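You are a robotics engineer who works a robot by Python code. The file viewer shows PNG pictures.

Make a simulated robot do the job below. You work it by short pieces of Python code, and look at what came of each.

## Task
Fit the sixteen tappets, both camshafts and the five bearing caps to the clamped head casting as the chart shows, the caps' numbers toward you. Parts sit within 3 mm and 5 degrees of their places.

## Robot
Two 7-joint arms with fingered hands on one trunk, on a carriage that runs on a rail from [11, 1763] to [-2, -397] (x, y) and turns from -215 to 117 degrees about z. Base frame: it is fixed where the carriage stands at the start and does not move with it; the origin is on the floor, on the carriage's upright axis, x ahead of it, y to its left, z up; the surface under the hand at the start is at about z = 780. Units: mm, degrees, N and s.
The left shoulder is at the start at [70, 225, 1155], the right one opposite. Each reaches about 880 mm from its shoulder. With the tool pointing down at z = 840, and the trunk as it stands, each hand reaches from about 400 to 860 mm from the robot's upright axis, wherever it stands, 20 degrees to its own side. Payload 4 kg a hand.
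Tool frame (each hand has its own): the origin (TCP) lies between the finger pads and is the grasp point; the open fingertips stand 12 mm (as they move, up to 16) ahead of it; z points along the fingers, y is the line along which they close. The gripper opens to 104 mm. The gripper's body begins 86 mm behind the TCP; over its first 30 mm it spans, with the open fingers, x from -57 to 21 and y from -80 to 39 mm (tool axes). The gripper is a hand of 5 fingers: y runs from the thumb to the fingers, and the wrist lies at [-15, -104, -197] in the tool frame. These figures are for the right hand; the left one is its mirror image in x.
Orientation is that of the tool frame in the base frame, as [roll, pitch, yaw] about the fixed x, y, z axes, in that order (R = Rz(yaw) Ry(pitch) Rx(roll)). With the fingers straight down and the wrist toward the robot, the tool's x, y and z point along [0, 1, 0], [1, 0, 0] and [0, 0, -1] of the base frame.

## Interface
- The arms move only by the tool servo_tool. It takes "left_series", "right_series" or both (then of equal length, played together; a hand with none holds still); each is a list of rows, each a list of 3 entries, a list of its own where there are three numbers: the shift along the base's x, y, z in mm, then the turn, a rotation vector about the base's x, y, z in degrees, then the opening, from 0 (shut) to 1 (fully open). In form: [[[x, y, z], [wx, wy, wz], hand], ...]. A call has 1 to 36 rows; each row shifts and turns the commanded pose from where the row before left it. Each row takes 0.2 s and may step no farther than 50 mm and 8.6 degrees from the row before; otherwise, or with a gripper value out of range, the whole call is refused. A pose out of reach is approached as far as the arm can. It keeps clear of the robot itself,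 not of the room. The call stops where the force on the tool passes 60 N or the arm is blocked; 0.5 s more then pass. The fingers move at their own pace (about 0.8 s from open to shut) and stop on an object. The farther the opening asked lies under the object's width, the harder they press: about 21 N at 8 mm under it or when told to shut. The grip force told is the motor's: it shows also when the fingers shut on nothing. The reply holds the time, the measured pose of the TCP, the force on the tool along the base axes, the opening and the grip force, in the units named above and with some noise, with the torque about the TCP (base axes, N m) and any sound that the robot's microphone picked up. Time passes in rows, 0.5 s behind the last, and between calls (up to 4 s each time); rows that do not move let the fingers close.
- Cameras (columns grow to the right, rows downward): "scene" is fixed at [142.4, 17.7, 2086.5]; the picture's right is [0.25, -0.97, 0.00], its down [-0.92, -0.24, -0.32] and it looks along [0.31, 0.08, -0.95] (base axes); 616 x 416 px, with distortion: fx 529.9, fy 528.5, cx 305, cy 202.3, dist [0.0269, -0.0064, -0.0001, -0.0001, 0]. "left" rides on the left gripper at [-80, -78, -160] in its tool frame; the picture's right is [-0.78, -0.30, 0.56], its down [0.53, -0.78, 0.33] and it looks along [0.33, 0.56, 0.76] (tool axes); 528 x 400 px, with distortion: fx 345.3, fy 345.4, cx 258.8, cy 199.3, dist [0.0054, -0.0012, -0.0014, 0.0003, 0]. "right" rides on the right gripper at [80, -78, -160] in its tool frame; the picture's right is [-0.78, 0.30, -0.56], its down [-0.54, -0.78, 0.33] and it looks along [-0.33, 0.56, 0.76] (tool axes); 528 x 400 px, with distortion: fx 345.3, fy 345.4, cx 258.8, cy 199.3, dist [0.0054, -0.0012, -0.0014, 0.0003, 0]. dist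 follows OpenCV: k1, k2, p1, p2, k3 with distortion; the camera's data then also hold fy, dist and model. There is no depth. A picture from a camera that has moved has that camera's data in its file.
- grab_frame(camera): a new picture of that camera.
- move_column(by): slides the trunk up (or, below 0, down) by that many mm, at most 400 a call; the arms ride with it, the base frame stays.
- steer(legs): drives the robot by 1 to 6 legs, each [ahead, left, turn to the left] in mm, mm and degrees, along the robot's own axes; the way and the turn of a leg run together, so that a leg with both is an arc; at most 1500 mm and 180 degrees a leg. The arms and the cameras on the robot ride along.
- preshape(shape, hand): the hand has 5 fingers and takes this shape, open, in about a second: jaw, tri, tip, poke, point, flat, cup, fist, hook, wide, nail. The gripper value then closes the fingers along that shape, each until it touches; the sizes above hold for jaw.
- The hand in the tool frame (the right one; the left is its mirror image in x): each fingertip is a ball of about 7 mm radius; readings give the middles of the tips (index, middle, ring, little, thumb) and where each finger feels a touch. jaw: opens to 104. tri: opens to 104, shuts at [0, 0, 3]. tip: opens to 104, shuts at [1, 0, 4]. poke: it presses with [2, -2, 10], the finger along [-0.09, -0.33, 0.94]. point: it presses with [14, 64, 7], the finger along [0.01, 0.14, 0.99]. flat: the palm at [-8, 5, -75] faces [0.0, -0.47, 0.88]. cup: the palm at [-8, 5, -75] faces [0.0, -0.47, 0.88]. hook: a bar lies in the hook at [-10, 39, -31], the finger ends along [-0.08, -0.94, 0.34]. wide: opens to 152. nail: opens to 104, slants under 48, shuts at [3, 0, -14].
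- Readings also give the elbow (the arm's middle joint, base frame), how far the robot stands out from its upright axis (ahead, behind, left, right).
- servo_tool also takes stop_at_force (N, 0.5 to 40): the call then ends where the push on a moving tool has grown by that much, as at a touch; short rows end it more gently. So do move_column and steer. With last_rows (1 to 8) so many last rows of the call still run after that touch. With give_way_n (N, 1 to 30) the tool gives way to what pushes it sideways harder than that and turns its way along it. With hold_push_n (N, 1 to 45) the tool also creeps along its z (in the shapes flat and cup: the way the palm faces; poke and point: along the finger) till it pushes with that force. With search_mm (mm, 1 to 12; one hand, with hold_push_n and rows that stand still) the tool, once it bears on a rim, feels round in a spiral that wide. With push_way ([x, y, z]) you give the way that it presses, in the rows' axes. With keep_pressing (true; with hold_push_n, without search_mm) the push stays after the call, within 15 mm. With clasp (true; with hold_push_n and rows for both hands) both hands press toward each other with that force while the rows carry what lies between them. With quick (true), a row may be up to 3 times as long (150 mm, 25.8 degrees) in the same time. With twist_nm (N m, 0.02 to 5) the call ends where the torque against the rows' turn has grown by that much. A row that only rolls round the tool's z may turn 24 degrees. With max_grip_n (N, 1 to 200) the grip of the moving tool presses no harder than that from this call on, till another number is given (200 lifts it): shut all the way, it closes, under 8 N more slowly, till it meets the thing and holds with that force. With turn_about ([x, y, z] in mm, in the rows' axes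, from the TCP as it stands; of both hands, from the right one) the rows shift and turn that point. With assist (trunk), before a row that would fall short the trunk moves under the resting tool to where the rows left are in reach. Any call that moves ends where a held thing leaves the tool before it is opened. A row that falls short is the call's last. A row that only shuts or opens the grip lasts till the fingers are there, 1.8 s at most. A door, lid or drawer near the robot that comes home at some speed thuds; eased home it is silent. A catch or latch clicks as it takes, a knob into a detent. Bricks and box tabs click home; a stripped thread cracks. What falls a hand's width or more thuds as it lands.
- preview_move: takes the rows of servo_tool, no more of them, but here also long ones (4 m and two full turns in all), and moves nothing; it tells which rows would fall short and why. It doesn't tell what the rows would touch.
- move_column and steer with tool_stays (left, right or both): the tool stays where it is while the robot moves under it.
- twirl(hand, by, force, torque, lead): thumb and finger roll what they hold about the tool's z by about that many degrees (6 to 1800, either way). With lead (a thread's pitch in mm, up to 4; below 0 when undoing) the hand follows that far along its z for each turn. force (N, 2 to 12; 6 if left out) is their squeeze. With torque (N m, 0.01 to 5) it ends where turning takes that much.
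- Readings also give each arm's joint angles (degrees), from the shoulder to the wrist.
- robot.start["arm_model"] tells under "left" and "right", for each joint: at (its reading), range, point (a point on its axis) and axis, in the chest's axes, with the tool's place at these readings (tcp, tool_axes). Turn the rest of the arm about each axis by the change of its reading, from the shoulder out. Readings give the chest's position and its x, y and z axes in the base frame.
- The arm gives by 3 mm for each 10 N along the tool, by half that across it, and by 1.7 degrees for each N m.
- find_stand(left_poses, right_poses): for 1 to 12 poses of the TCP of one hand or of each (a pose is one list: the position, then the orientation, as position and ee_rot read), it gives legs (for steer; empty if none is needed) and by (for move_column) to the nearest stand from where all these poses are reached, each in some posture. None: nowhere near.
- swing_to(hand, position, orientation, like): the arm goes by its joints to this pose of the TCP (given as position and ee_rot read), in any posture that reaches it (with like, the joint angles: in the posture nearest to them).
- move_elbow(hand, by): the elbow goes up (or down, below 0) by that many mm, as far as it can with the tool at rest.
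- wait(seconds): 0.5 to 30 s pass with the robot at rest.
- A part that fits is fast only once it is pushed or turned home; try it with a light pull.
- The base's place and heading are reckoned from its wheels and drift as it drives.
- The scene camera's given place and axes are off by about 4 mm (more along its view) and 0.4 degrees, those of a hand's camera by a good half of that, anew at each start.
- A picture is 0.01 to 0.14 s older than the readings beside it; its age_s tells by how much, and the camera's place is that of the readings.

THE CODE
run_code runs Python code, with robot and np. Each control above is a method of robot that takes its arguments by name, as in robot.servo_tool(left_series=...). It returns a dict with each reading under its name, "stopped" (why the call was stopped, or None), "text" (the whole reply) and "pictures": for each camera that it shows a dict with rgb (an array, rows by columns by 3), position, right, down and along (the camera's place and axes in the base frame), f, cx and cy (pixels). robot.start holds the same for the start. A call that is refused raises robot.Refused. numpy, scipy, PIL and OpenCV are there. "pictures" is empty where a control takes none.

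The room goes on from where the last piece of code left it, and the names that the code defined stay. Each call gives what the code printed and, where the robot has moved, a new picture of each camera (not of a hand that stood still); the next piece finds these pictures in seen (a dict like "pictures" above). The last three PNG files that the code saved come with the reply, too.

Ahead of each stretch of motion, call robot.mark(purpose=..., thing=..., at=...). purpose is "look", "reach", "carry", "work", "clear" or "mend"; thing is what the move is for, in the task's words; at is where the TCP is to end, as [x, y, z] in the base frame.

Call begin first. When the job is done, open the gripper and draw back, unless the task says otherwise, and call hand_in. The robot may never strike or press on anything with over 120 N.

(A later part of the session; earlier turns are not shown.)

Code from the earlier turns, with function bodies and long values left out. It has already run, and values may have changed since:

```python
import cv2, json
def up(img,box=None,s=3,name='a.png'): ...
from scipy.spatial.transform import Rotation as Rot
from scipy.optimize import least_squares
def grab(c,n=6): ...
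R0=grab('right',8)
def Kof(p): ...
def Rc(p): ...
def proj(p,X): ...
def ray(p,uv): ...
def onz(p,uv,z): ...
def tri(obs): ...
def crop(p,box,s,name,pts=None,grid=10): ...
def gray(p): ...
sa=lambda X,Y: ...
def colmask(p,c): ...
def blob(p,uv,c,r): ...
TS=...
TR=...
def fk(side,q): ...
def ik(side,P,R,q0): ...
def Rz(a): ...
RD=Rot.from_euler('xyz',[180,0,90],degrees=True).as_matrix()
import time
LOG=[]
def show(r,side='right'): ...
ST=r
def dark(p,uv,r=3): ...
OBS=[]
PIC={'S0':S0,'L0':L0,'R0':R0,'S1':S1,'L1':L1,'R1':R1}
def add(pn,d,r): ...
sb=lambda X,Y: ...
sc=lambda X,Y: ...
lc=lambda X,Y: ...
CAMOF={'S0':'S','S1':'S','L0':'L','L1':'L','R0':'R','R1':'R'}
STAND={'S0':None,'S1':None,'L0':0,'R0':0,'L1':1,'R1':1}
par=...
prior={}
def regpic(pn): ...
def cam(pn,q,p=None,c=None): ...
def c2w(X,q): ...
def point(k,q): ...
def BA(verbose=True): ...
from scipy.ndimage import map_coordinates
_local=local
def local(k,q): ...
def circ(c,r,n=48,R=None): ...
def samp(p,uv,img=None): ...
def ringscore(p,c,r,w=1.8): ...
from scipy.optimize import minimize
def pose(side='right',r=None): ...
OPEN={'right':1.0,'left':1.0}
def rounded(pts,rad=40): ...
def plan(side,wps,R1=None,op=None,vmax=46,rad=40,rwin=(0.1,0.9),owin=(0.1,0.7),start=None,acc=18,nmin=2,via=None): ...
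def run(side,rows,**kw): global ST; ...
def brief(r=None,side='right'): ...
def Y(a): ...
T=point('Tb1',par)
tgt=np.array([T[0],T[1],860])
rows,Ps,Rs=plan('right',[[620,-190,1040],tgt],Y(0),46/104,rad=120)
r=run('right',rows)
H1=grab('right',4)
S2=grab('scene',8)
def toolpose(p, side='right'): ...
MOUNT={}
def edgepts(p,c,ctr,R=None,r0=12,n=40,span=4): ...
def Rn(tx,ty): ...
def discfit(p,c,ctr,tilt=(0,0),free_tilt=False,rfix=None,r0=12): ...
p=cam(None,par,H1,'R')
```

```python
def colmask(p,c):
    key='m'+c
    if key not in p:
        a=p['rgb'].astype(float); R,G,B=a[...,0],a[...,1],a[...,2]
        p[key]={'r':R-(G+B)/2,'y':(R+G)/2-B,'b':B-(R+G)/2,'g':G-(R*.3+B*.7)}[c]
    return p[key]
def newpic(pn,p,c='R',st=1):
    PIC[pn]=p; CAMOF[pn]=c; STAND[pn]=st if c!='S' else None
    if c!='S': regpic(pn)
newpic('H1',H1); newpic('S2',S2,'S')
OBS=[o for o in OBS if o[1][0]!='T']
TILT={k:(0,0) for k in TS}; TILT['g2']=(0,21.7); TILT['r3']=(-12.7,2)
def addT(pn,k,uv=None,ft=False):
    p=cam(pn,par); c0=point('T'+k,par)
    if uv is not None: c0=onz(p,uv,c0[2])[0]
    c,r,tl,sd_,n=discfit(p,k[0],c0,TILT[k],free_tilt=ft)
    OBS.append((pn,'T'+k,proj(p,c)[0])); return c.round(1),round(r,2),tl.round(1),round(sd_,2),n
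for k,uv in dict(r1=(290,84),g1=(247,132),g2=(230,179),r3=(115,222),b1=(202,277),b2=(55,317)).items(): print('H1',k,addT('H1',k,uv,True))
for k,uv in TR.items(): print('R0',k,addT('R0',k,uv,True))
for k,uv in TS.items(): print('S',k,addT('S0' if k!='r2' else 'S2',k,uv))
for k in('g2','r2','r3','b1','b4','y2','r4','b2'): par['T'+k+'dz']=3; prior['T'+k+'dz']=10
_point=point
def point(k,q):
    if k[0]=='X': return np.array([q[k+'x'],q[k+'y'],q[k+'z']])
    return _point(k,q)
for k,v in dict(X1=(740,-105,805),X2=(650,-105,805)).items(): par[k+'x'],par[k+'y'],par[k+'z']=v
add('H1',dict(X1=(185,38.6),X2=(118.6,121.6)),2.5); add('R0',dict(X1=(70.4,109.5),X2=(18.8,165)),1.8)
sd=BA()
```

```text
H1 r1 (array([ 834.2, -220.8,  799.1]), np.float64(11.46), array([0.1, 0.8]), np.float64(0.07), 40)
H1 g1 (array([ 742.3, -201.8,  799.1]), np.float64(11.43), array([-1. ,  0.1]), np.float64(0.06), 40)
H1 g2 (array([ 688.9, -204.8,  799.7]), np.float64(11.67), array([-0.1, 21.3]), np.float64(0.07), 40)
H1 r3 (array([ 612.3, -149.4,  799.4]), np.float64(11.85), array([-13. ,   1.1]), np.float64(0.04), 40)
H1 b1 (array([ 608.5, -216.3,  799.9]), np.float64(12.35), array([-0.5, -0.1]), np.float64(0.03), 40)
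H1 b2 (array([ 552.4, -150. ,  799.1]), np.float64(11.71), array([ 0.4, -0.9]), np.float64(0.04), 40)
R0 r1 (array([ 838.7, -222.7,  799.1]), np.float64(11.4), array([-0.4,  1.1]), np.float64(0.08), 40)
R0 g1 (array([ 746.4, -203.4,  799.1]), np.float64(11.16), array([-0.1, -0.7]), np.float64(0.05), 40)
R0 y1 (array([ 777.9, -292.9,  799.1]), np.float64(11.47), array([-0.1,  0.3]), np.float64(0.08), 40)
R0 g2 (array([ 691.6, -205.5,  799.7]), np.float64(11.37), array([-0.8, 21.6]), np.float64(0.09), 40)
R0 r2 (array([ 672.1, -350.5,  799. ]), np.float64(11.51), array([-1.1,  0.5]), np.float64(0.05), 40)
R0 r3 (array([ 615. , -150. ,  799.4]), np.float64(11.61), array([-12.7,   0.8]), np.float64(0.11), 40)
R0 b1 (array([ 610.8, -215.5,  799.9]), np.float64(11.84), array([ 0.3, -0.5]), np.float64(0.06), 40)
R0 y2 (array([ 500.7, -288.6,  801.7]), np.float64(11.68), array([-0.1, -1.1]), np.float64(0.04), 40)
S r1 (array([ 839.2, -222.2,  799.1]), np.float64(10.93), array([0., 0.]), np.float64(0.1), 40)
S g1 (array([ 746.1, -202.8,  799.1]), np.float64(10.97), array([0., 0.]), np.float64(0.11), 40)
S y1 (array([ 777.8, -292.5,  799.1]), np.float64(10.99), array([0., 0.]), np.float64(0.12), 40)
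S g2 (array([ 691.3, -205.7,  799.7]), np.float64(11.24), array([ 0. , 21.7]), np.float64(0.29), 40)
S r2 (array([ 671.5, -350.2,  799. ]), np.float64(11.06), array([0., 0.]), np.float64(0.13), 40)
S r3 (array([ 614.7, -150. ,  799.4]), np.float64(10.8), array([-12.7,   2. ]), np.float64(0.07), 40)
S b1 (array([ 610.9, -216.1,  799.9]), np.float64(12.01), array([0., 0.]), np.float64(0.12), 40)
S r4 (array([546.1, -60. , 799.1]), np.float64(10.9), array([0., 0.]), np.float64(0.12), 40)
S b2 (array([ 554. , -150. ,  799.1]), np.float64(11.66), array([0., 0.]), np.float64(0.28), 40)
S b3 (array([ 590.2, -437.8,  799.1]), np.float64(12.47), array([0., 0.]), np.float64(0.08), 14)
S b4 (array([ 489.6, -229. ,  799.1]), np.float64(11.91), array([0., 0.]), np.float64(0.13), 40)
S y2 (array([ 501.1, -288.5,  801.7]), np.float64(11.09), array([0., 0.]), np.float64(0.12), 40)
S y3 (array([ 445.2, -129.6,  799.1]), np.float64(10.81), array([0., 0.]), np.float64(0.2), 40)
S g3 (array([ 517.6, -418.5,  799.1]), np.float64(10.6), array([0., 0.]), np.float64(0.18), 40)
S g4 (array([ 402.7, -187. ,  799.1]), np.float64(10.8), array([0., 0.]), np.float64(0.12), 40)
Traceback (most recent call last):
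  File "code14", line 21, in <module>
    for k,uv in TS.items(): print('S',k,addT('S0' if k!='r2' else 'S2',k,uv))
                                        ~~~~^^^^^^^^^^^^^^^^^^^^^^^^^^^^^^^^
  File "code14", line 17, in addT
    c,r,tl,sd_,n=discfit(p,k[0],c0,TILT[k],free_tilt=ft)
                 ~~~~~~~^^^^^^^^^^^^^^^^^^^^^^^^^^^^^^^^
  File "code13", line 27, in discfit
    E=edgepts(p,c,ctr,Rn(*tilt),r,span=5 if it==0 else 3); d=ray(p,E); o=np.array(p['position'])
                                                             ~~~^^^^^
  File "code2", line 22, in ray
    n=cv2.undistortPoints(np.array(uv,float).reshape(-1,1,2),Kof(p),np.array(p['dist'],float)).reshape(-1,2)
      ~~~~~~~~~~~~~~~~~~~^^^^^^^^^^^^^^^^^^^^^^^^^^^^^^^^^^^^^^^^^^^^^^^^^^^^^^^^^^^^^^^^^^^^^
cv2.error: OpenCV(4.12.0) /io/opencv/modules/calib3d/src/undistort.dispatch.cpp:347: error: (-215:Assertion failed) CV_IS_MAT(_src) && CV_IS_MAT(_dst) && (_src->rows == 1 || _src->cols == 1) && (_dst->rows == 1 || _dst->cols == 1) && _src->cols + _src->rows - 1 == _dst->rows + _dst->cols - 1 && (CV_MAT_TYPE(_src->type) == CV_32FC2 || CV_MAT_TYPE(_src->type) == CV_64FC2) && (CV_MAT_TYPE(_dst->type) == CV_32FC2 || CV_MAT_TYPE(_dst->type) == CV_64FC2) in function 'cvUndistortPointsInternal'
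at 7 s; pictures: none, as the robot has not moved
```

```python
def edgepts(p,c,ctr,R=None,r0=12,n=40,span=4):
    m=colmask(p,c); H,W=m.shape
    top=np.median(samp(p,proj(p,circ(ctr,r0*.55,R=R)),m))
    rs=np.arange(r0-span,r0+span,.1); A=proj(p,np.concatenate([circ(ctr,r,n,R) for r in rs])).reshape(len(rs),n,2)
    V=samp(p,A.reshape(-1,2),m).reshape(len(rs),n); out=[]
    th=top*(0.5 if c!='g' else 0.55)
    for j in range(n):
        v=V[:,j]; i=np.argmax(v<th)
        if i==0: continue
        t=(v[i-1]-th)/(v[i-1]-v[i]); uv=A[i-1,j]*(1-t)+A[i,j]*t
        if 1<uv[0]<W-2 and 1<uv[1]<H-2: out.append(uv)
    return np.array(out)
OBS=[o for o in OBS if not(o[1][0]=='T' and o[0][0]=='S')]
for k,uv in TS.items(): addT('S0' if k!='r2' else 'S2',k,uv)
for k in('g2','r2','r3','b1','b4','y2','r4','b2'): par['T'+k+'dz']=3; prior['T'+k+'dz']=10
_point=point
def point(k,q):
    if k[0]=='X': return np.array([q[k+'x'],q[k+'y'],q[k+'z']])
    return _point(k,q)
for k,v in dict(X1=(740,-105,805),X2=(650,-105,805)).items(): par[k+'x'],par[k+'y'],par[k+'z']=v
add('H1',dict(X1=(185,38.6),X2=(118.6,121.6)),2.5); add('R0',dict(X1=(70.4,109.5),X2=(18.8,165)),1.8)
sd=BA()
p=cam('H1',par)
for k in('r1','g1','g2','r3','b1','b2'): print(k,*[np.round(v,2) for v in discfit(p,k[0],point('T'+k,par),TILT[k],free_tilt=True)])
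pts=[]
for k in('r1','g1','b1','g2'):
    R_=Rn(*TILT[k]); pts+=list(proj(p,circ(point('T'+k,par),14,24,R_)))+list(proj(p,circ(point('T'+k,par)-R_[:,2]*18,14,24,R_)))
crop(H1,(160,60,320,310),6,'a.png',pts)
```

```text
H1 rms 0.03 []
L0 rms 0.25 [('vF7', [0.7, -0.6])]
L1 rms 0.08 []
R0 rms 0.05 []
R1 rms 0.24 []
S0 rms 0.14 []
S1 rms 0.09 []
S2 rms 0.04 []
cx=680.20±2.62; cy=133.71±2.05; cz=930.92±3.20; cyaw=-0.35±0.15; p=106.93±0.41; a=39.50±0.18; b=24.01±0.12; zv=-37.48±0.36; zr=10.73±0.81; xh=85.99±0.53; zh=-53.81±0.71; capz=802.90±3.78; capl=62.98±0.31; tz=795.42±3.07; B1x=110.03±1.02; B1y=234.78±1.15; B2x=109.60±0.69; B2y=88.74±0.45; B3x=109.60±0.69; B3y=-13.39±0.31; B4x=109.71±0.69; B4y=-128.94±0.54; B5x=109.56±0.78; B5y=-220.09±0.78; F1x=-85.98±0.75; F1y=234.43±0.90; F2x=-86.59±0.76; F2y=89.02±0.59; F3x=-86.41±0.53; F3y=-13.02±0.32; F4x=-86.69±0.54; F4y=-128.62±0.53; F5x=-86.70±0.96; F5y=-220.03±1.07; Tr1x=838.40±2.89; Tr1y=-221.43±2.46; Tg1x=745.54±2.62; Tg1y=-201.87±2.29; Ty1x=776.90±2.77; Ty1y=-291.98±2.43; Tg2x=689.28±2.58; Tg2y=-203.92±2.21; Tr2x=670.35±4.46; Tr2y=-349.57±3.55; Tr3x=612.77±2.49; Tr3y=-148.14±2.04; Tb1x=607.40±2.39; Tb1y=-213.64±2.14; Tr4x=545.61±3.81; Tr4y=-58.45±2.12; Tb2x=552.97±2.28; Tb2y=-148.71±1.96; Tb3x=588.78±2.64; Tb3y=-436.33±2.54; Tb4x=488.62±3.46; Tb4y=-227.65±2.88; Ty2x=498.06±2.39; Ty2y=-285.90±2.21; Ty3x=444.39±2.06; Ty3y=-127.95±1.98; Tg3x=516.12±2.48; Tg3y=-417.50±2.45; Tg4x=401.71±2.03; Tg4y=-185.40±2.02; Ty4x=473.57±2.50; Ty4y=-486.25±2.56; c1x=438.56±2.37; c1y=526.53±2.46; c1t=-89.62±0.33; c2x=559.01±2.94; c2y=729.10±3.27; c2t=-29.72±0.42; c3x=649.65±2.95; c3y=488.49±2.61; c3t=79.74±0.39; c4x=603.30±2.94; c4y=633.57±3.00; c4t=-9.26±0.36; c5x=522.56±2.58; c5y=530.12±2.56; c5t=-132.25±0.28; S0_=-3.98±2.92; S1_=-2.77±3.34; S2_=2.82±2.90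; S3_=-0.38±0.15; S4_=0.10±0.12; S5_=0.50±0.14; L0_=-2.01±2.15; L1_=1.36±1.71; L2_=-2.04±2.37; L3_=0.00±0.14; L4_=0.18±0.13; L5_=-0.00±0.13; R0_=-0.22±1.74; R1_=-1.34±1.89; R2_=2.86±2.83; R3_=-0.45±0.17; R4_=-0.08±0.14; R5_=0.02±0.13; st00=-0.06±0.86; st01=0.07±1.17; st02=-0.01±0.08; Tg2dz=3.58±1.31; Tr2dz=-0.20±9.40; Tr3dz=3.71±2.00; Tb1dz=8.05±1.47; Tb4dz=-0.00±10.00; Ty2dz=8.70±3.55; Tr4dz=-0.00±10.00; P1dy=0.22±0.33; P5dy=2.25±0.38; Tb2dz=0.77±3.79; X1x=765.03±2.75; X1y=-116.62±2.25; X1z=816.75±3.09; X2x=664.88±2.65; X2y=-115.91±2.07; X2z=817.02±3.42
r1 [ 838.41 -221.37  795.42] 11.78 [0.08 0.58] 0.07 40
g1 [ 745.56 -201.86  795.42] 11.82 [-1.16 -0.2 ] 0.06 40
g2 [ 689.31 -203.92  799.  ] 11.9 [-0.2  20.88] 0.07 40
r3 [ 612.74 -148.14  799.13] 11.96 [-12.81   1.26] 0.04 40
b1 [ 607.38 -213.66  803.48] 12.26 [-0.57  0.02] 0.03 40
b2 [ 552.99 -148.72  796.2 ] 11.96 [1.01 0.06] 0.04 40
at 7 s; pictures: a.png
```

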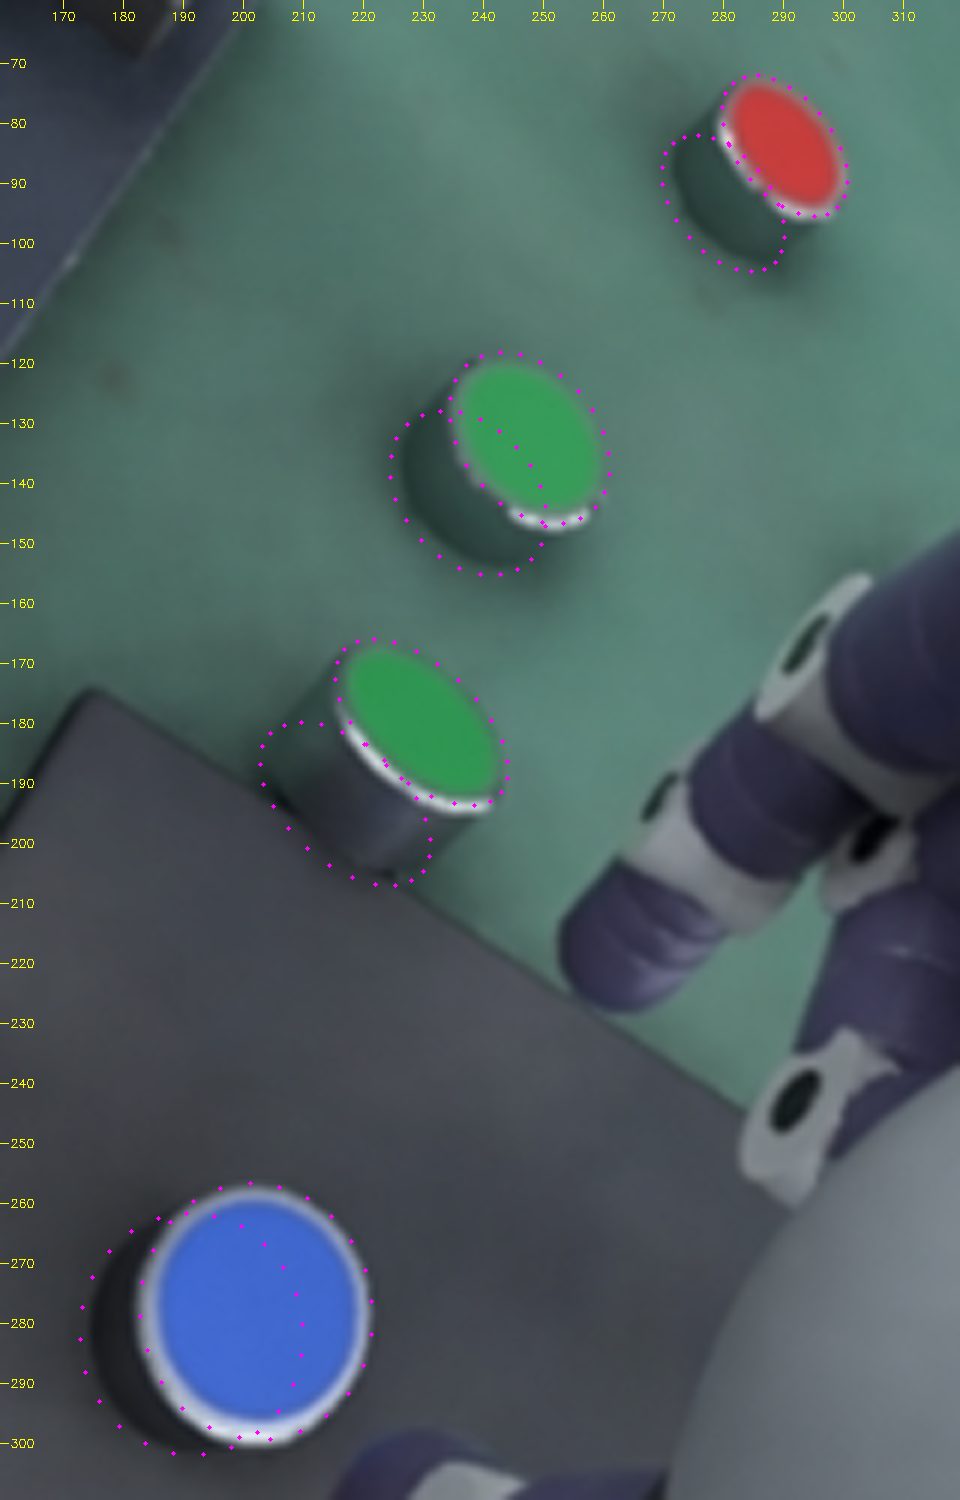

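```python
def sync(p,side='right'):
    # refresh the pose in ST from an averaged picture
    P_,R_=toolpose(p,side); ST[side+'_position']=P_.tolist(); ST[side+'_ee_rot']=Rot.from_matrix(R_).as_euler('xyz',degrees=True).tolist()
sync(H1)
tgt=np.array([607.1,-213.4,803.0])
rows,Ps,Rs=plan('right',[[tgt[0],tgt[1],835],tgt],Y(0),acc=9,rad=15)
print(rows)
robot.mark(purpose='reach',thing='blue tappet',at=tgt.tolist())
r=run('right',rows); show(r)
H2=grab('right',4); p=cam(None,par,H2,'R'); print(toolpose(H2)[0])
for k in('r1','g1','g2','r3','b1','b2'): print(k,point('T'+k,par).round(1),*[np.round(v,2) for v in discfit(p,k[0],point('T'+k,par),TILT[k],free_tilt=True)])
crop(H2,(170,170,330,345),7,'a.png',proj(p,toolpose(H2)[0]+np.array(ST['right_fingertips'])[[0,4]]@toolpose(H2)[1].T))
```

```text
[[[-0.372, 0.858, -5.38], [-0.0, -0.0, -0.0], 0.4423], [[-0.801, 1.846, -13.107], [-0.04, -0.047, -0.023], 0.4423], [[-0.479, 1.105, -20.237], [-0.062, -0.073, -0.035], 0.4423], [[-0.001, 0.001, -12.483], [-0.035, -0.042, -0.02], 0.4423], [[0.0, 0.0, -4.681], [-0.0, -0.0, -0.0], 0.4423]]
stopped None
time 8.1
right_position [608.2, -213.2, 802.7]
right_ee_rot [179.6, 0.1, 89.8]
right_contact_force [0.2, -0.5, 0.6]
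right_ft_torque [-0.01, 0.01, 0.0]
right_grip_width 44.9
right_grasp_force 0.1
right_fingertips [[0.0, 29.9, 4.0], [-9.2, -3.8, -47.3], [-25.1, -6.8, -54.7], [-36.1, -8.3, -62.4], [0.0, -29.6, 3.0]]
right_joint angles [39.4, 95.0, -71.2, 108.4, -137.6, 34.9, -112.9]
* right joints allow a turn about the tool's z of [320.0, -10.0]
[ 608.10236655 -213.38490426  804.03444884]
r1 [ 838.4 -221.4  795.4] [ 840.78 -222.09  795.42] 11.73 [0.2 0.2] 0.06 40
g1 [ 745.5 -201.9  795.4] [ 747.62 -202.56  795.42] 11.95 [-0.35  0.28] 0.08 40
g2 [ 689.3 -203.9  799. ] [ 691.21 -204.66  799.  ] 12.01 [-0.07 20.97] 0.12 40
r3 [ 612.8 -148.1  799.1] [ 614.24 -148.74  799.13] 12.04 [-12.73   0.64] 0.02 40
b1 [ 607.4 -213.6  803.5] [ 608.86 -214.54  803.48] 12.39 [-0.02  0.18] 0.03 40
b2 [ 553.  -148.7  796.2] [ 554.1  -149.26  796.2 ] 12.07 [-1.34  0.37] 0.03 40
at 8 s; pictures: scene, right, a.png
```

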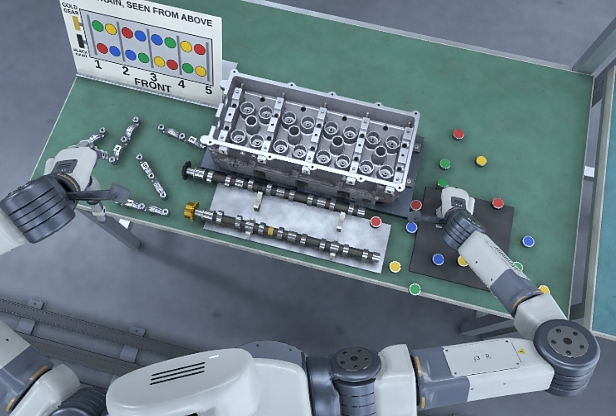

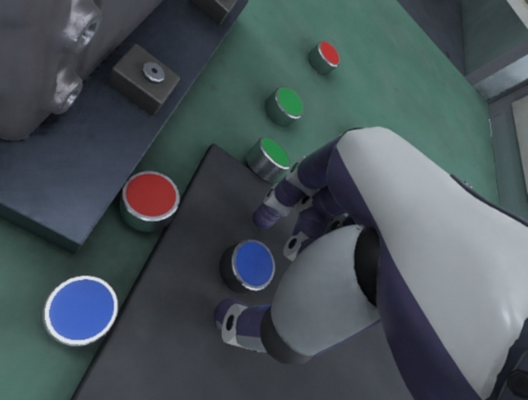

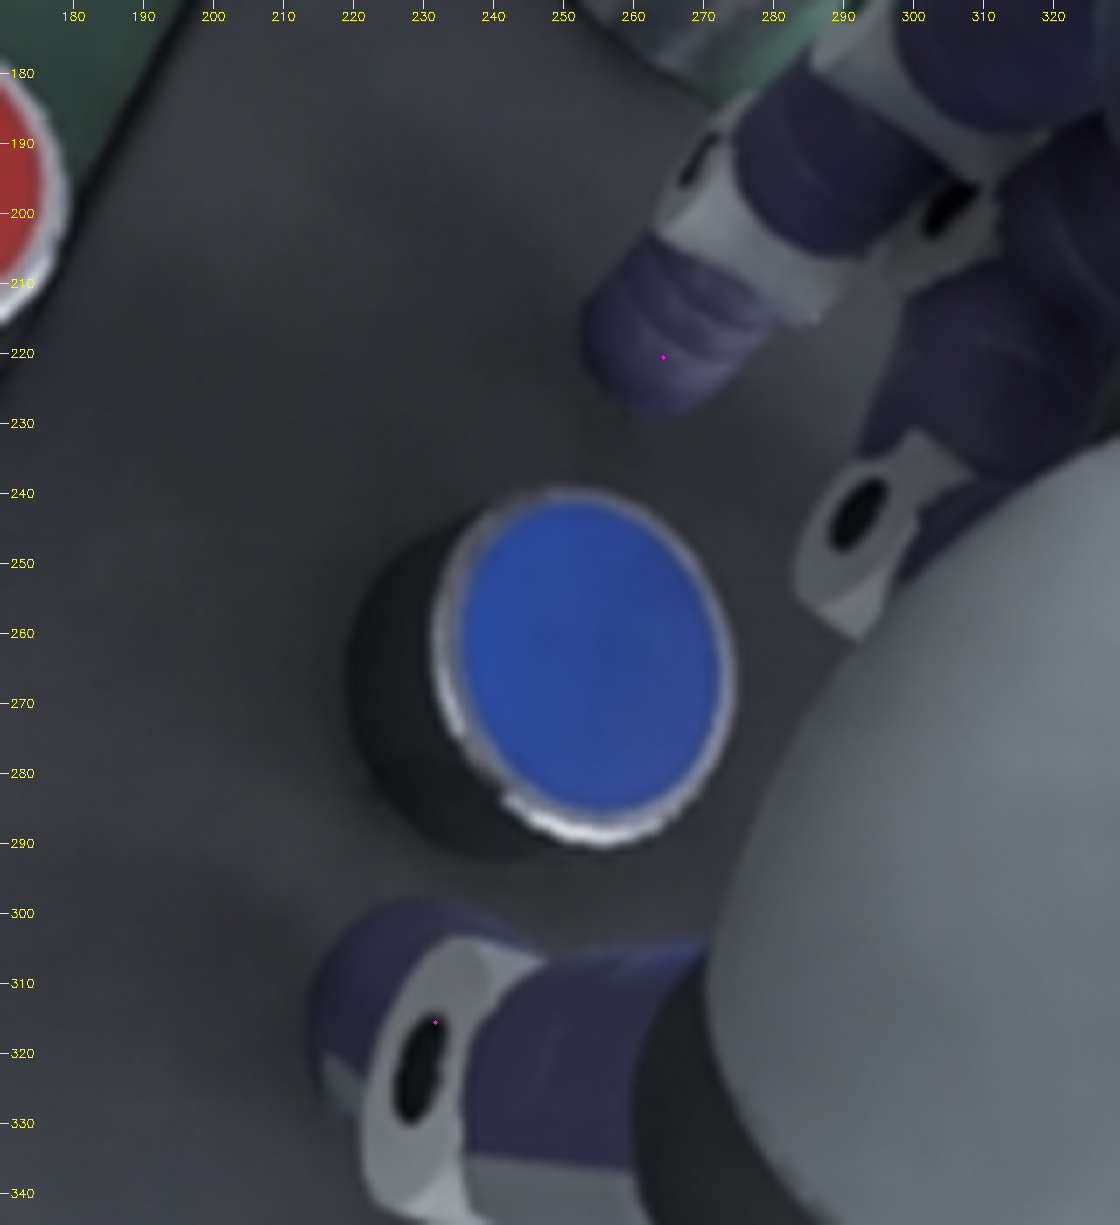

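```python
newpic('H2',H2)
for k in('r1','g1','r3','b1','b2'): addT('H2',k)
add('H2',dict(X2=(154,71.5)),3)
TIPOBS=[(np.array([0,29.9,4.0]),(263.5,217.3)),(np.array([0,-29.6,3.0]),(229,313.5))]
def toolcam(q,side='right'):
    # the calibrated hand camera in the tool frame
    sg=1 if side=='right' else -1
    p=dict(PIC['R0']); M=MOUNT[side]
    p.update(position=np.array([80*sg,-78,-160.]),right=M[0],down=M[1],along=M[2])
    return cam(None,q,p,side[0].upper())
def BA(verbose=True,show=None):
    names=list(par); pns=sorted({o[0] for o in OBS}); by={pn:[o for o in OBS if o[0]==pn] for pn in pns}
    ks=sorted({o[1] for o in OBS})
    def f(x,det=False):
        q=dict(zip(names,x)); pts={k:point(k,q) for k in ks}; res=[];D={}
        for pn in pns:
            e=proj(cam(pn,q),[pts[o[1]] for o in by[pn]])-np.array([o[2] for o in by[pn]]); D[pn]=e
            res.append(e.ravel()/0.3)
        et=proj(toolcam(q),[t[0] for t in TIPOBS])-np.array([t[1] for t in TIPOBS])
        if det: return D,et
        res.append(et.ravel()/1.5)
        res.append([q[k]/s for k,s in prior.items()])
        return np.concatenate(res)
    s=least_squares(f,[par[k] for k in names],loss='soft_l1',f_scale=2,x_scale='jac',max_nfev=15)
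    par.update(zip(names,s.x)); sd=dict(zip(names,np.sqrt(np.diag(np.linalg.pinv(s.jac.T@s.jac)))))
    D,et=f(s.x,True)
    if verbose:
        for pn in pns: print(pn,'rms',np.sqrt((D[pn]**2).mean()).round(2),[round(par.get(f'{pn}n{j}',0),2).__float__() for j in range(6)],[(o[1],e.round(1).tolist()) for o,e in zip(by[pn],D[pn]) if np.hypot(*e)>0.8])
        print('tips',et.round(1).tolist())
        print('; '.join(f'{k}={par[k]:.2f}±{sd[k]:.2f}' for k in names if 'n' not in k and (k[0] in 'RS' or k[-2:]=='dz' or k in('cx','cy','cz','cyaw','p','a','b','zv','tz','capz'))))
    return sd
t0=time.time(); sd=BA(); print(time.time()-t0)
p=cam('H2',par)
for k in('r1','g1','r3','b1','b2'): print(k,*[np.round(v,2) for v in discfit(p,k[0],point('T'+k,par),TILT[k])])
P_,R_=toolpose(H2); print('b1 in tool',(R_.T@(point('Tb1',par)-P_)).round(2))
```

```text
H1 rms 0.05 [0.48, -0.37, 0.17, 0.04, 0.05, 0.01] []
H2 rms 0.04 [-0.32, 0.22, -0.1, -0.02, -0.02, 0.01] []
L0 rms 0.24 [-0.0, -0.17, -0.2, 0.07, 0.02, -0.01] [('vF7', [0.7, -0.5])]
L1 rms 0.08 [-0.02, 0.19, 0.15, -0.06, -0.01, 0.01] []
R0 rms 0.06 [-0.07, -0.1, -0.13, 0.03, -0.03, 0.0] []
R1 rms 0.24 [-0.05, 0.18, 0.09, -0.07, 0.0, -0.01] []
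S0 rms 0.14 [0.0, 0.0, 0.0, 0.0, 0.0, 0.0] []
S1 rms 0.09 [0.0, 0.0, 0.0, 0.0, 0.0, 0.0] []
S2 rms 0.02 [0.0, 0.0, 0.0, 0.0, 0.0, 0.0] []
tips [[-0.7, 1.2], [1.1, -0.5]]
cx=680.03±1.36; cy=132.12±0.85; cz=931.43±2.12; cyaw=-0.37±0.12; p=106.83±0.29; a=39.49±0.13; b=24.01±0.10; zv=-37.43±0.30; capz=803.27±2.69; tz=796.62±1.90; S0_=-3.31±2.34; S1_=-2.42±2.77; S2_=3.03±2.03; S3_=-0.38±0.12; S4_=0.14±0.10; S5_=0.52±0.11; R0_=0.52±0.68; R1_=-0.08±0.74; R2_=2.62±1.79; R3_=-0.44±0.11; R4_=-0.03±0.12; R5_=0.05±0.11; Tg2dz=3.61±1.19; Tr2dz=0.08±9.39; Tr3dz=4.34±1.24; Tb1dz=8.33±0.94; Tb4dz=0.00±10.00; Ty2dz=8.39±3.22; Tr4dz=0.00±10.00; Tb2dz=1.03±2.77
7.824890851974487
r1 [ 837.55 -222.76  796.62] 11.62 [0. 0.] 0.07 40
g1 [ 744.96 -203.29  796.62] 11.85 [0. 0.] 0.09 40
r3 [ 612.17 -149.66  800.96] 11.98 [-12.7   2. ] 0.06 40
b1 [ 606.93 -214.9   804.95] 12.27 [0. 0.] 0.03 40
b2 [ 552.73 -150.2   797.65] 11.97 [0. 0.] 0.04 40
b1 in tool [-1.49 -1.2  -0.92]
at 8 s; pictures: none, as the robot has not moved
```

```python
def w2c(X,q=None):
    q=q or par; return (np.array(X,float)-[q['cx'],q['cy'],q['cz']])@Rz(q['cyaw'])
print('zr',par['zr'])
p=cam('R1',par); rb=lambda X,Y:(X/5-.5,150+Y/5-.5); ra=lambda X,Y:(X/7-.5,Y/7-.5)
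print('front wall inner',w2c(onz(p,[rb(0,228),rb(270,520),rb(640,945),rb(890,1250)],par['cz']+par['zr'])).round(1).tolist())
print('front wall outer',w2c(onz(p,[rb(0,345),rb(400,790),rb(600,1035)],par['cz']+par['zr'])).round(1).tolist())
print('back wall inner',w2c(onz(p,[ra(545,0),ra(1000,590),ra(1400,1105)],par['cz']+par['zr'])).round(1).tolist())
print('ped2 top',w2c(onz(p,[ra(230,875),ra(490,772),ra(570,862),ra(318,975),ra(655,708),ra(822,640),ra(890,728),ra(728,803)],par['cz'])).round(1).tolist())
print('ped1 top',w2c(onz(p,[ra(155,90),ra(358,50),ra(432,148),ra(238,192)],par['cz'])).round(1).tolist())
print('ped3 top',w2c(onz(p,[rb(272,522),rb(430,418),rb(492,492),rb(342,595)],par['cz'])).round(1).tolist())
p=cam('L0',par); la=lambda X,Y:(320+X/7-.5,Y/7-.5)
print('front wall inner L',w2c(onz(p,[la(1456,630),la(850,990),la(300,1328)],par['cz']+par['zr'])).round(1).tolist())
print('right wall inner L',w2c(onz(p,[la(940,120),la(1440,520)],par['cz']+par['zr'])).round(1).tolist())
print('ped5',w2c(onz(p,[la(1035,390),la(1128,312),la(1268,420),la(1165,500)],par['cz'])).round(1).tolist())
```

```text
zr 10.83211087936962
front wall inner [[-77.8, 68.0, 10.8], [-76.1, 7.2, 10.8], [-76.0, -85.2, 10.8], [-77.6, -153.6, 10.8]]
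front wall outer [[-88.3, 52.0, 10.8], [-87.4, -39.9, 10.8], [-88.9, -91.4, 10.8]]
back wall inner [[99.3, 216.4, 10.8], [98.9, 108.2, 10.8], [98.8, 7.5, 10.8]]
ped2 top [[-18.6, 114.9, 0.0], [18.2, 115.2, 0.0], [19.0, 99.5, 0.0], [-18.2, 98.8, 0.0], [44.5, 115.2, 0.0], [74.2, 115.7, 0.0], [74.0, 99.3, 0.0], [44.1, 98.5, 0.0]]
ped1 top [[43.9, 221.1, 0.0], [74.4, 221.8, 0.0], [74.0, 204.8, 0.0], [44.0, 204.2, 0.0]]
ped3 top [[-74.0, 7.9, 0.0], [-44.2, 8.0, 0.0], [-44.3, -9.0, 0.0], [-73.2, -8.6, 0.0]]
front wall inner L [[-78.1, -212.0, 10.8], [-76.2, -113.2, 10.8], [-76.2, -5.4, 10.8]]
right wall inner L [[72.9, -222.0, 10.8], [-59.7, -222.3, 10.8]]
ped5 [[15.3, -202.8, 0.0], [17.9, -221.7, 0.0], [-18.4, -222.5, 0.0], [-20.6, -203.3, 0.0]]
at 8 s; pictures: none, as the robot has not moved
```

```python
robot.mark(purpose='reach',thing='blue tappet',at=[607,-214.8,803.5])
r=run('right',[[[-1.0,-1.4,-0.3],[0,0,0],0.33],[[0,0,0],[0,0,0],0.0]],max_grip_n=10); show(r)
H3=grab('right',4); p=cam(None,par,H3,'R'); P_,R_=toolpose(H3); print(P_)
c,rr,tl,s_,n=discfit(p,'b',point('Tb1',par),free_tilt=True); print(c,rr,tl,R_.T@(c-P_))
crop(H3,(200,130,360,370),6,'a.png',proj(p,P_+np.array(ST['right_fingertips'])@R_.T))
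```

```text
stopped None
time 9.8
right_position [607.6, -214.4, 803.4]
right_ee_rot [179.6, 0.1, 90.1]
right_contact_force [-0.4, -0.4, -0.6]
right_ft_torque [0.0, -0.02, -0.03]
right_grip_width 23.5
right_grasp_force 9.2
right_fingertips [[-0.3, 15.4, 5.0], [-8.8, -3.0, -52.1], [-25.7, -7.6, -59.8], [-36.3, -6.5, -65.9], [0.1, -20.9, 3.1]]
right_joint angles [39.3, 95.2, -71.3, 108.4, -137.7, 34.6, -112.9]
* right_touch [[0.4, 11.8, 4.5], None, None, None, [-0.1, -16.7, 2.1]]
* right joints allow a turn about the tool's z of [320.0, -10.0]
[ 607.29792505 -213.14429116  804.71179429]
[ 606.41053982 -213.63800766  804.95146199] 12.391294625711033 [ 0.48866504 -0.05689674] [-0.49167891 -0.88725207 -0.24430461]
at 10 s; pictures: scene, right, a.png
```

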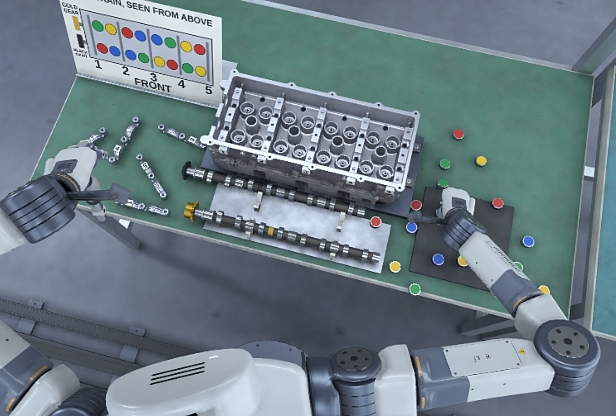

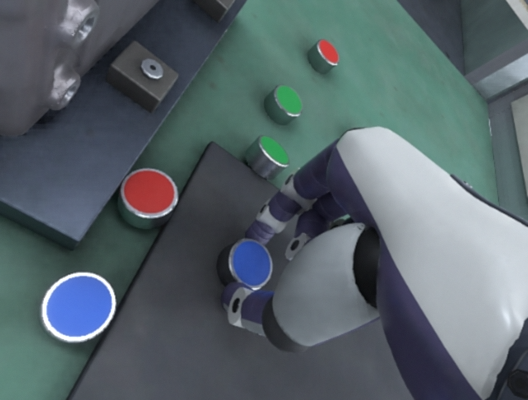

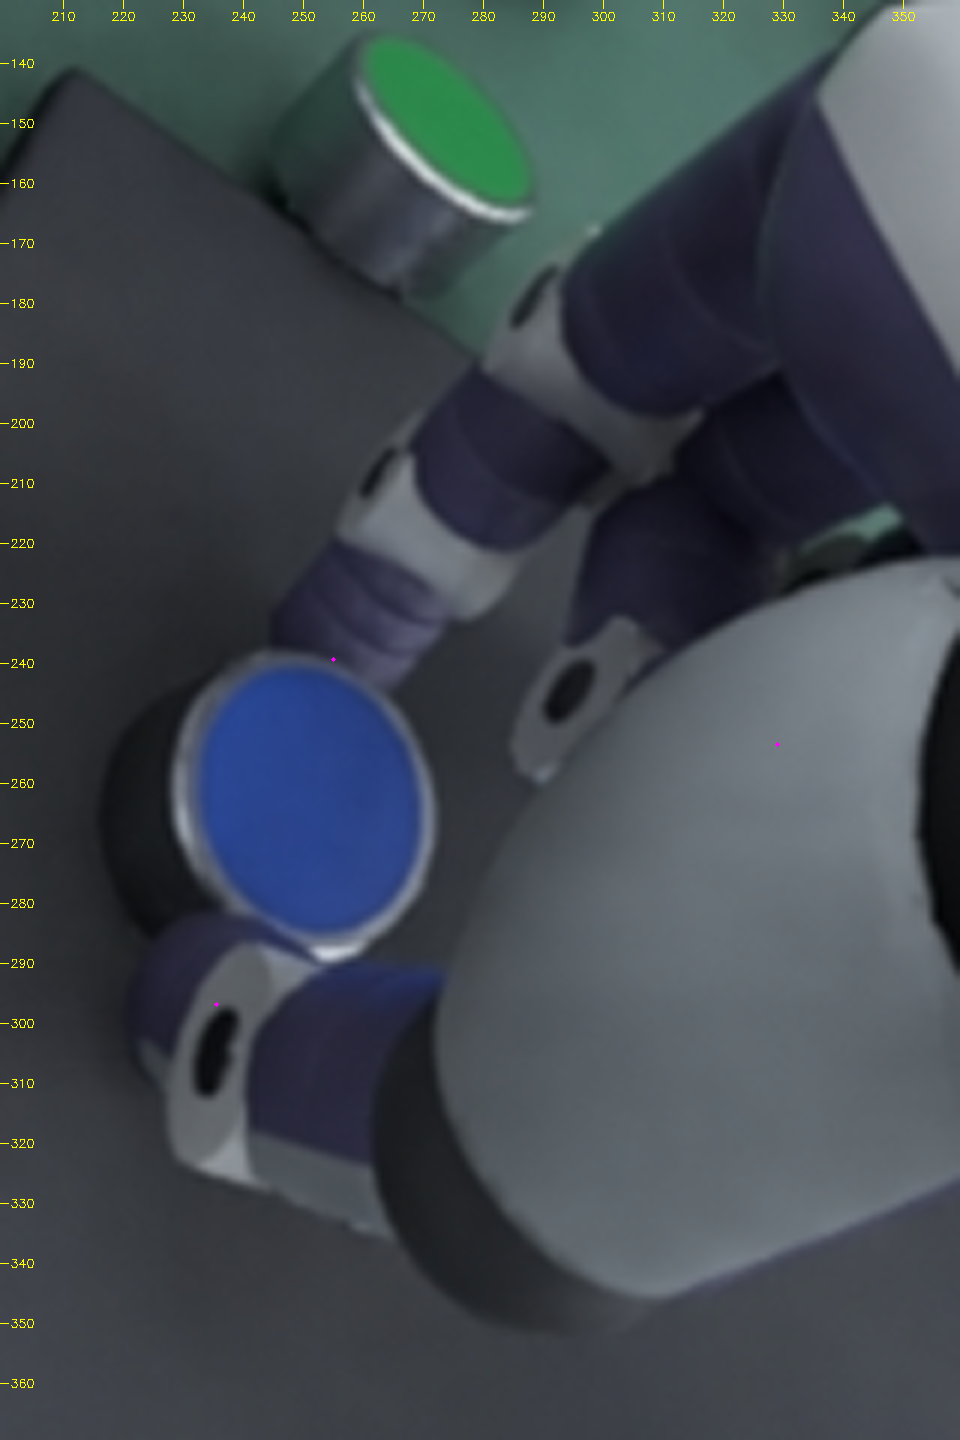

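```python
TC=toolcam(par)
def onx(uv,x,tc=None):
    tc=tc or TC; d=ray(tc,uv); t=(x-tc['position'][0])/d[:,0]; return tc['position']+d*t[:,None]
print('thumb joint',onx([(235,305)],8).round(1),'sil',onx([(240,327),(262,335)],-4).round(1),'ring',onx([(290,320)],2).round(1))
print('index DIP,PIP',onx([(262,208),(288,179)],7).round(1),'mid DIP',onx([(294,245)],-2).round(1))
def bore(k,q=None):
    q=q or par; return point('v'+k,q)+[0,0,12.8]
sync(H3); P0,_=pose()
B=bore('B5'); R1_=Y(-10); tgt=B+[0,0,45]-R1_@np.array([0,-1.5,0])
rows,Ps,Rs=plan('right',[[P0[0],P0[1],1000],[tgt[0],tgt[1],1000],tgt],R1_,rad=70,rwin=(0.2,0.85))
print(len(rows),Ps.round(0).tolist())
pv=robot.preview_move(right_series=rows)['text']; print(pv)
if pv.startswith('every'):
    robot.mark(purpose='carry',thing='blue tappet',at=tgt.tolist())
    r=run('right',rows); show(r)
    H4=grab('right',4); p=cam(None,par,H4,'R'); print(toolpose(H4)[0],tgt)
    CK=[f'v{a}{i}' for a in 'BF' for i in range(1,9)]+[f'P{i}' for i in range(1,6)]+[f'h{i}' for i in range(1,5)]+[f'{a}{i}' for a in 'BF' for i in range(1,6)]
    def vis(p,X):
        X=np.atleast_2d(X); return X[(X-p['position'])@Rc(p)[2]>30]
    crop(H4,(0,0,528,400),3,'a.png',proj(p,vis(p,[point(k,par) for k in CK]+[x for k in('B4','B5','B6','B3','F5') for x in circ(bore(k),16.5,24)])),grid=20)
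```

```text
thumb joint [[  8.  -30.7 -15.4]] sil [[ -4.  -35.5  -4.4]
 [ -4.  -40.  -25.7]] ring [[  2.  -37.4 -51.2]]
index DIP,PIP [[  7.   29.9  -4.7]
 [  7.   42.9 -23.8]] mid DIP [[ -2.    2.3 -33.9]]
14 [[607.0, -213.0, 805.0], [607.0, -213.0, 817.0], [607.0, -213.0, 847.0], [607.0, -213.0, 892.0], [607.0, -213.0, 938.0], [612.0, -199.0, 980.0], [626.0, -162.0, 999.0], [641.0, -119.0, 1000.0], [656.0, -77.0, 1000.0], [672.0, -34.0, 1000.0], [687.0, 9.0, 1000.0], [702.0, 51.0, 999.0], [717.0, 91.0, 987.0], [721.0, 102.0, 962.0], [721.0, 102.0, 952.0]]
every row is in reach
right fingertips at the last pose, as now bent (base frame): [[737.0, 99.0, 946.0], [717.0, 93.0, 1002.0], [710.0, 78.0, 1010.0], [708.0, 68.0, 1016.0], [700.0, 106.0, 947.0]]
stopped None
time 13.2
right_position [721.6, 102.1, 950.3]
right_ee_rot [-179.7, 0.1, 80.0]
right_contact_force [-0.1, 0.3, -0.3]
right_ft_torque [0.02, 0.0, -0.04]
right_grip_width 23.8
right_grasp_force 10.4
right_fingertips [[1.0, 17.2, 4.0], [-8.4, -1.5, -58.6], [-25.1, -3.6, -66.2], [-37.1, -5.8, -69.9], [0.1, -20.9, 3.1]]
right_joint angles [67.4, 40.7, -57.3, 89.8, -142.8, 93.9, -112.9]
* right_touch [[1.3, 13.1, 3.2], None, None, None, [-0.3, -14.9, 2.9]]
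* right joints allow a turn about the tool's z of [100.0, -50.0]
[721.19823466 102.50356054 951.09795114] [720.80246904 102.20566432 951.79992549]
at 13 s; pictures: scene, right, a.png
```

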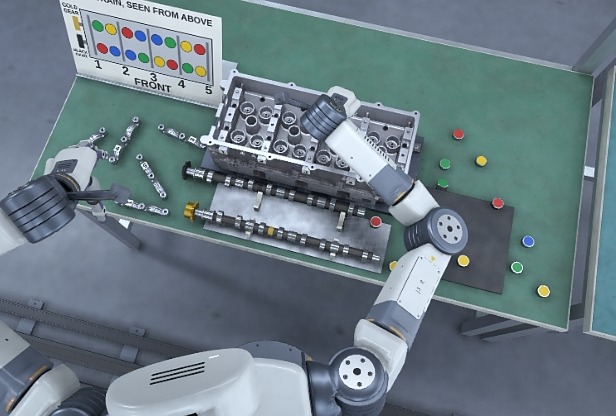

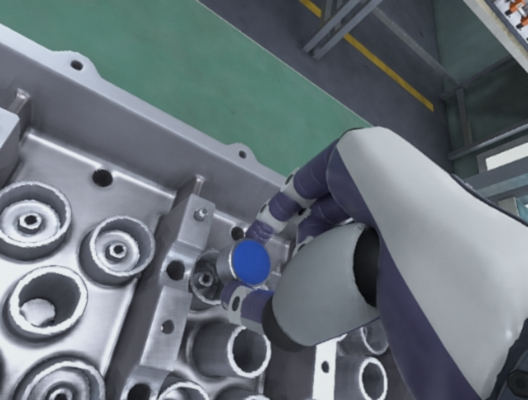

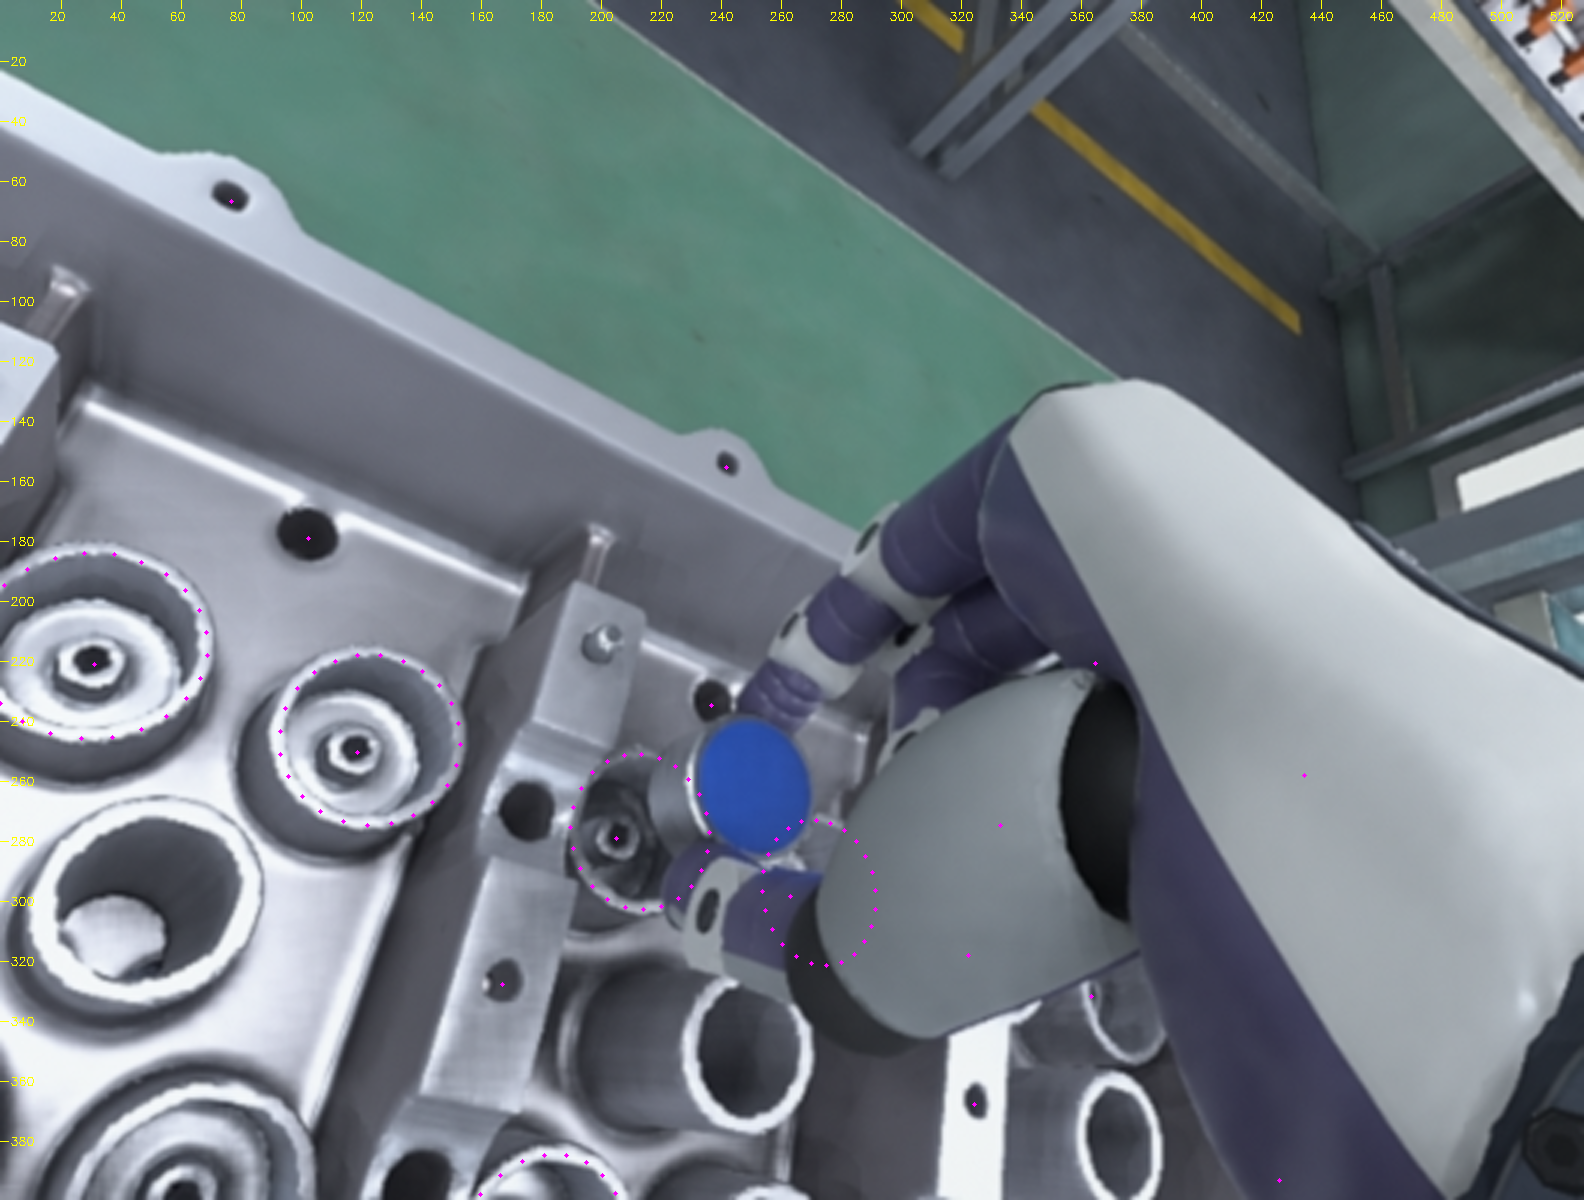

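```python
DR={'v':2.0,'P':3.3,'h':5.8,'B':2.8,'F':2.8}
def dotfind(p,X,rad,search=3):
    # dark dot of known radius (mm) near the predicted place; returns uv and a quality
    uv=proj(p,X)[0]; d=np.linalg.norm(X-p['position']); rp=rad*p['f']/((X-p['position'])@Rc(p)[2])
    H,W=p['rgb'].shape[:2]
    if not(rp+3<uv[0]<W-rp-4 and rp+3<uv[1]<H-rp-4) or rp<0: return None
    u=dark(p,uv,rp*1.35+.6)
    Xc=onz(p,u,X[2])[0]
    inn=samp(p,proj(p,circ(Xc,rad*.35,8))); out=samp(p,proj(p,circ(Xc,rad*1.55,16)))
    return u,(np.percentile(out,15)-inn.max())/(np.median(out)+1),np.linalg.norm(u-uv)
def handmask(uv):
    # rough outline of the right hand in its own camera
    poly=np.array([[340,120],[385,120],[528,215],[528,400],[395,400],[378,330],[300,357],[255,340],[218,330],[212,290],[212,255],[238,232],[262,190],[292,160]],np.float32)
    return cv2.pointPolygonTest(poly,(float(uv[0]),float(uv[1])),False)>=0
FILLED=set()
def finddots(p,maxd=4,q=None):
    out={}
    for k in CK:
        if k[1:] in FILLED and k[0]=='v': continue
        X=point(k,q or par)
        if (X-p['position'])@Rc(p)[2]<50: continue
        r_=dotfind(p,X,DR[k[0]])
        if r_ is None or handmask(r_[0]): continue
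        if r_[1]>0.25 and r_[2]<maxd: out[k]=r_[0]
    return out
newpic('H4',H4); p=cam('H4',par); D=finddots(p); print({k:(v-proj(p,point(k,par))[0]).round(1).tolist() for k,v in D.items()})
for k,v in D.items(): OBS.append(('H4',k,v))
sd=BA()
p=cam('H4',par)
for k in('B3','B4'):
    c=point('v'+k,par)
    s=minimize(lambda x:-ringscore(p,c+[0,0,x[0]],x[1],2.2),[12.8,16.5],method='Nelder-Mead'); print(k,s.x.round(2))
    s2=minimize(lambda x:-ringscore(p,c+[x[0],x[1],12.8],x[2],2.2),[0.1,0.1,16.5],method='Nelder-Mead',options=dict(initial_simplex=np.array([[0,0,16.5]]*4)+np.r_[np.zeros((1,3)),np.eye(3)*.5])); print(s2.x.round(2))
    print([(float(round(r,1)),round(float(samp(p,proj(p,circ(c+[s2.x[0],s2.x[1],12.8],r))).mean()))) for r in np.arange(13.5,19.6,.5)])
P_,R_=toolpose(H4)
for z in(0,-1.5,-3):
    c,rr,tl,s_,n=discfit(p,'b',P_+R_@[0,-1,z],free_tilt=True); print(rr.round(2),tl.round(1),(R_.T@(c-P_)).round(2),s_)
crop(H4,(175,215,295,325),11,'a.png',proj(p,np.r_[circ(bore('B5'),15,36),circ(c-[0,0,16],14,36),circ(c,14,36)]))
```

```text
{'vB3': [-0.6, -1.5], 'vB4': [-0.8, -1.3], 'vB5': [0.4, -1.0], 'P3': [0.5, -1.4], 'P4': [0.5, -0.8], 'h2': [-0.4, -1.2], 'B2': [-0.3, -1.6], 'B3': [0.0, -1.0]}
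H1 rms 0.05 [0.46, -0.41, 0.14, 0.04, 0.04, 0.01] []
H2 rms 0.04 [-0.33, 0.12, -0.07, -0.01, -0.02, 0.01] []
H4 rms 0.2 [-0.08, 0.17, 0.21, -0.01, 0.01, 0.01] []
L0 rms 0.25 [-0.01, -0.19, -0.2, 0.07, 0.02, -0.01] [('vF7', [0.7, -0.6])]
L1 rms 0.08 [-0.01, 0.19, 0.15, -0.06, -0.01, 0.01] []
R0 rms 0.07 [-0.06, -0.1, -0.18, 0.03, -0.03, 0.0] []
R1 rms 0.25 [0.03, 0.12, -0.06, -0.06, -0.0, -0.01] [('vF7', [0.6, 0.6])]
S0 rms 0.14 [0.0, 0.0, 0.0, 0.0, 0.0, 0.0] []
S1 rms 0.09 [0.0, 0.0, 0.0, 0.0, 0.0, 0.0] []
S2 rms 0.01 [0.0, 0.0, 0.0, 0.0, 0.0, 0.0] []
tips [[-0.7, 1.1], [1.1, -0.3]]
cx=680.69±0.69; cy=132.13±0.72; cz=931.37±1.33; cyaw=-0.42±0.09; p=106.90±0.16; a=39.52±0.09; b=23.99±0.07; zv=-37.52±0.26; capz=803.06±1.93; tz=796.41±1.57; S0_=-3.68±2.29; S1_=-2.73±2.76; S2_=2.67±1.82; S3_=-0.37±0.12; S4_=0.16±0.09; S5_=0.57±0.08; R0_=0.32±0.65; R1_=0.19±0.65; R2_=3.17±1.35; R3_=-0.40±0.10; R4_=0.04±0.10; R5_=0.10±0.09; Tg2dz=3.41±1.18; Tr2dz=0.04±9.44; Tr3dz=3.98±1.21; Tb1dz=8.03±0.92; Tb4dz=-0.00±10.00; Ty2dz=8.02±3.18; Tr4dz=-0.00±10.00; Tb2dz=0.61±2.76
B3 [11.92 16.49]
[-0.4   0.14 16.51]
[(13.5, 149), (14.0, 148), (14.5, 144), (15.0, 145), (15.5, 167), (16.0, 195), (16.5, 206), (17.0, 194), (17.5, 164), (18.0, 134), (18.5, 124), (19.0, 125), (19.5, 124)]
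B4 [11.6  16.59]
[-0.37  0.28 16.49]
[(13.5, 139), (14.0, 139), (14.5, 138), (15.0, 145), (15.5, 173), (16.0, 198), (16.5, 206), (17.0, 191), (17.5, 154), (18.0, 120), (18.5, 105), (19.0, 102), (19.5, 102)]
12.33 [ 1.1 -0.2] [-0.42 -0.38 -0.  ] 0.14140886090784055
12.21 [ 1.1 -0.2] [ 0.33 -1.1  -1.5 ] 0.14006893128263706
12.1 [ 1.1 -0.2] [ 1.08 -1.83 -3.  ] 0.13872736877306863
at 13 s; pictures: a.png
```

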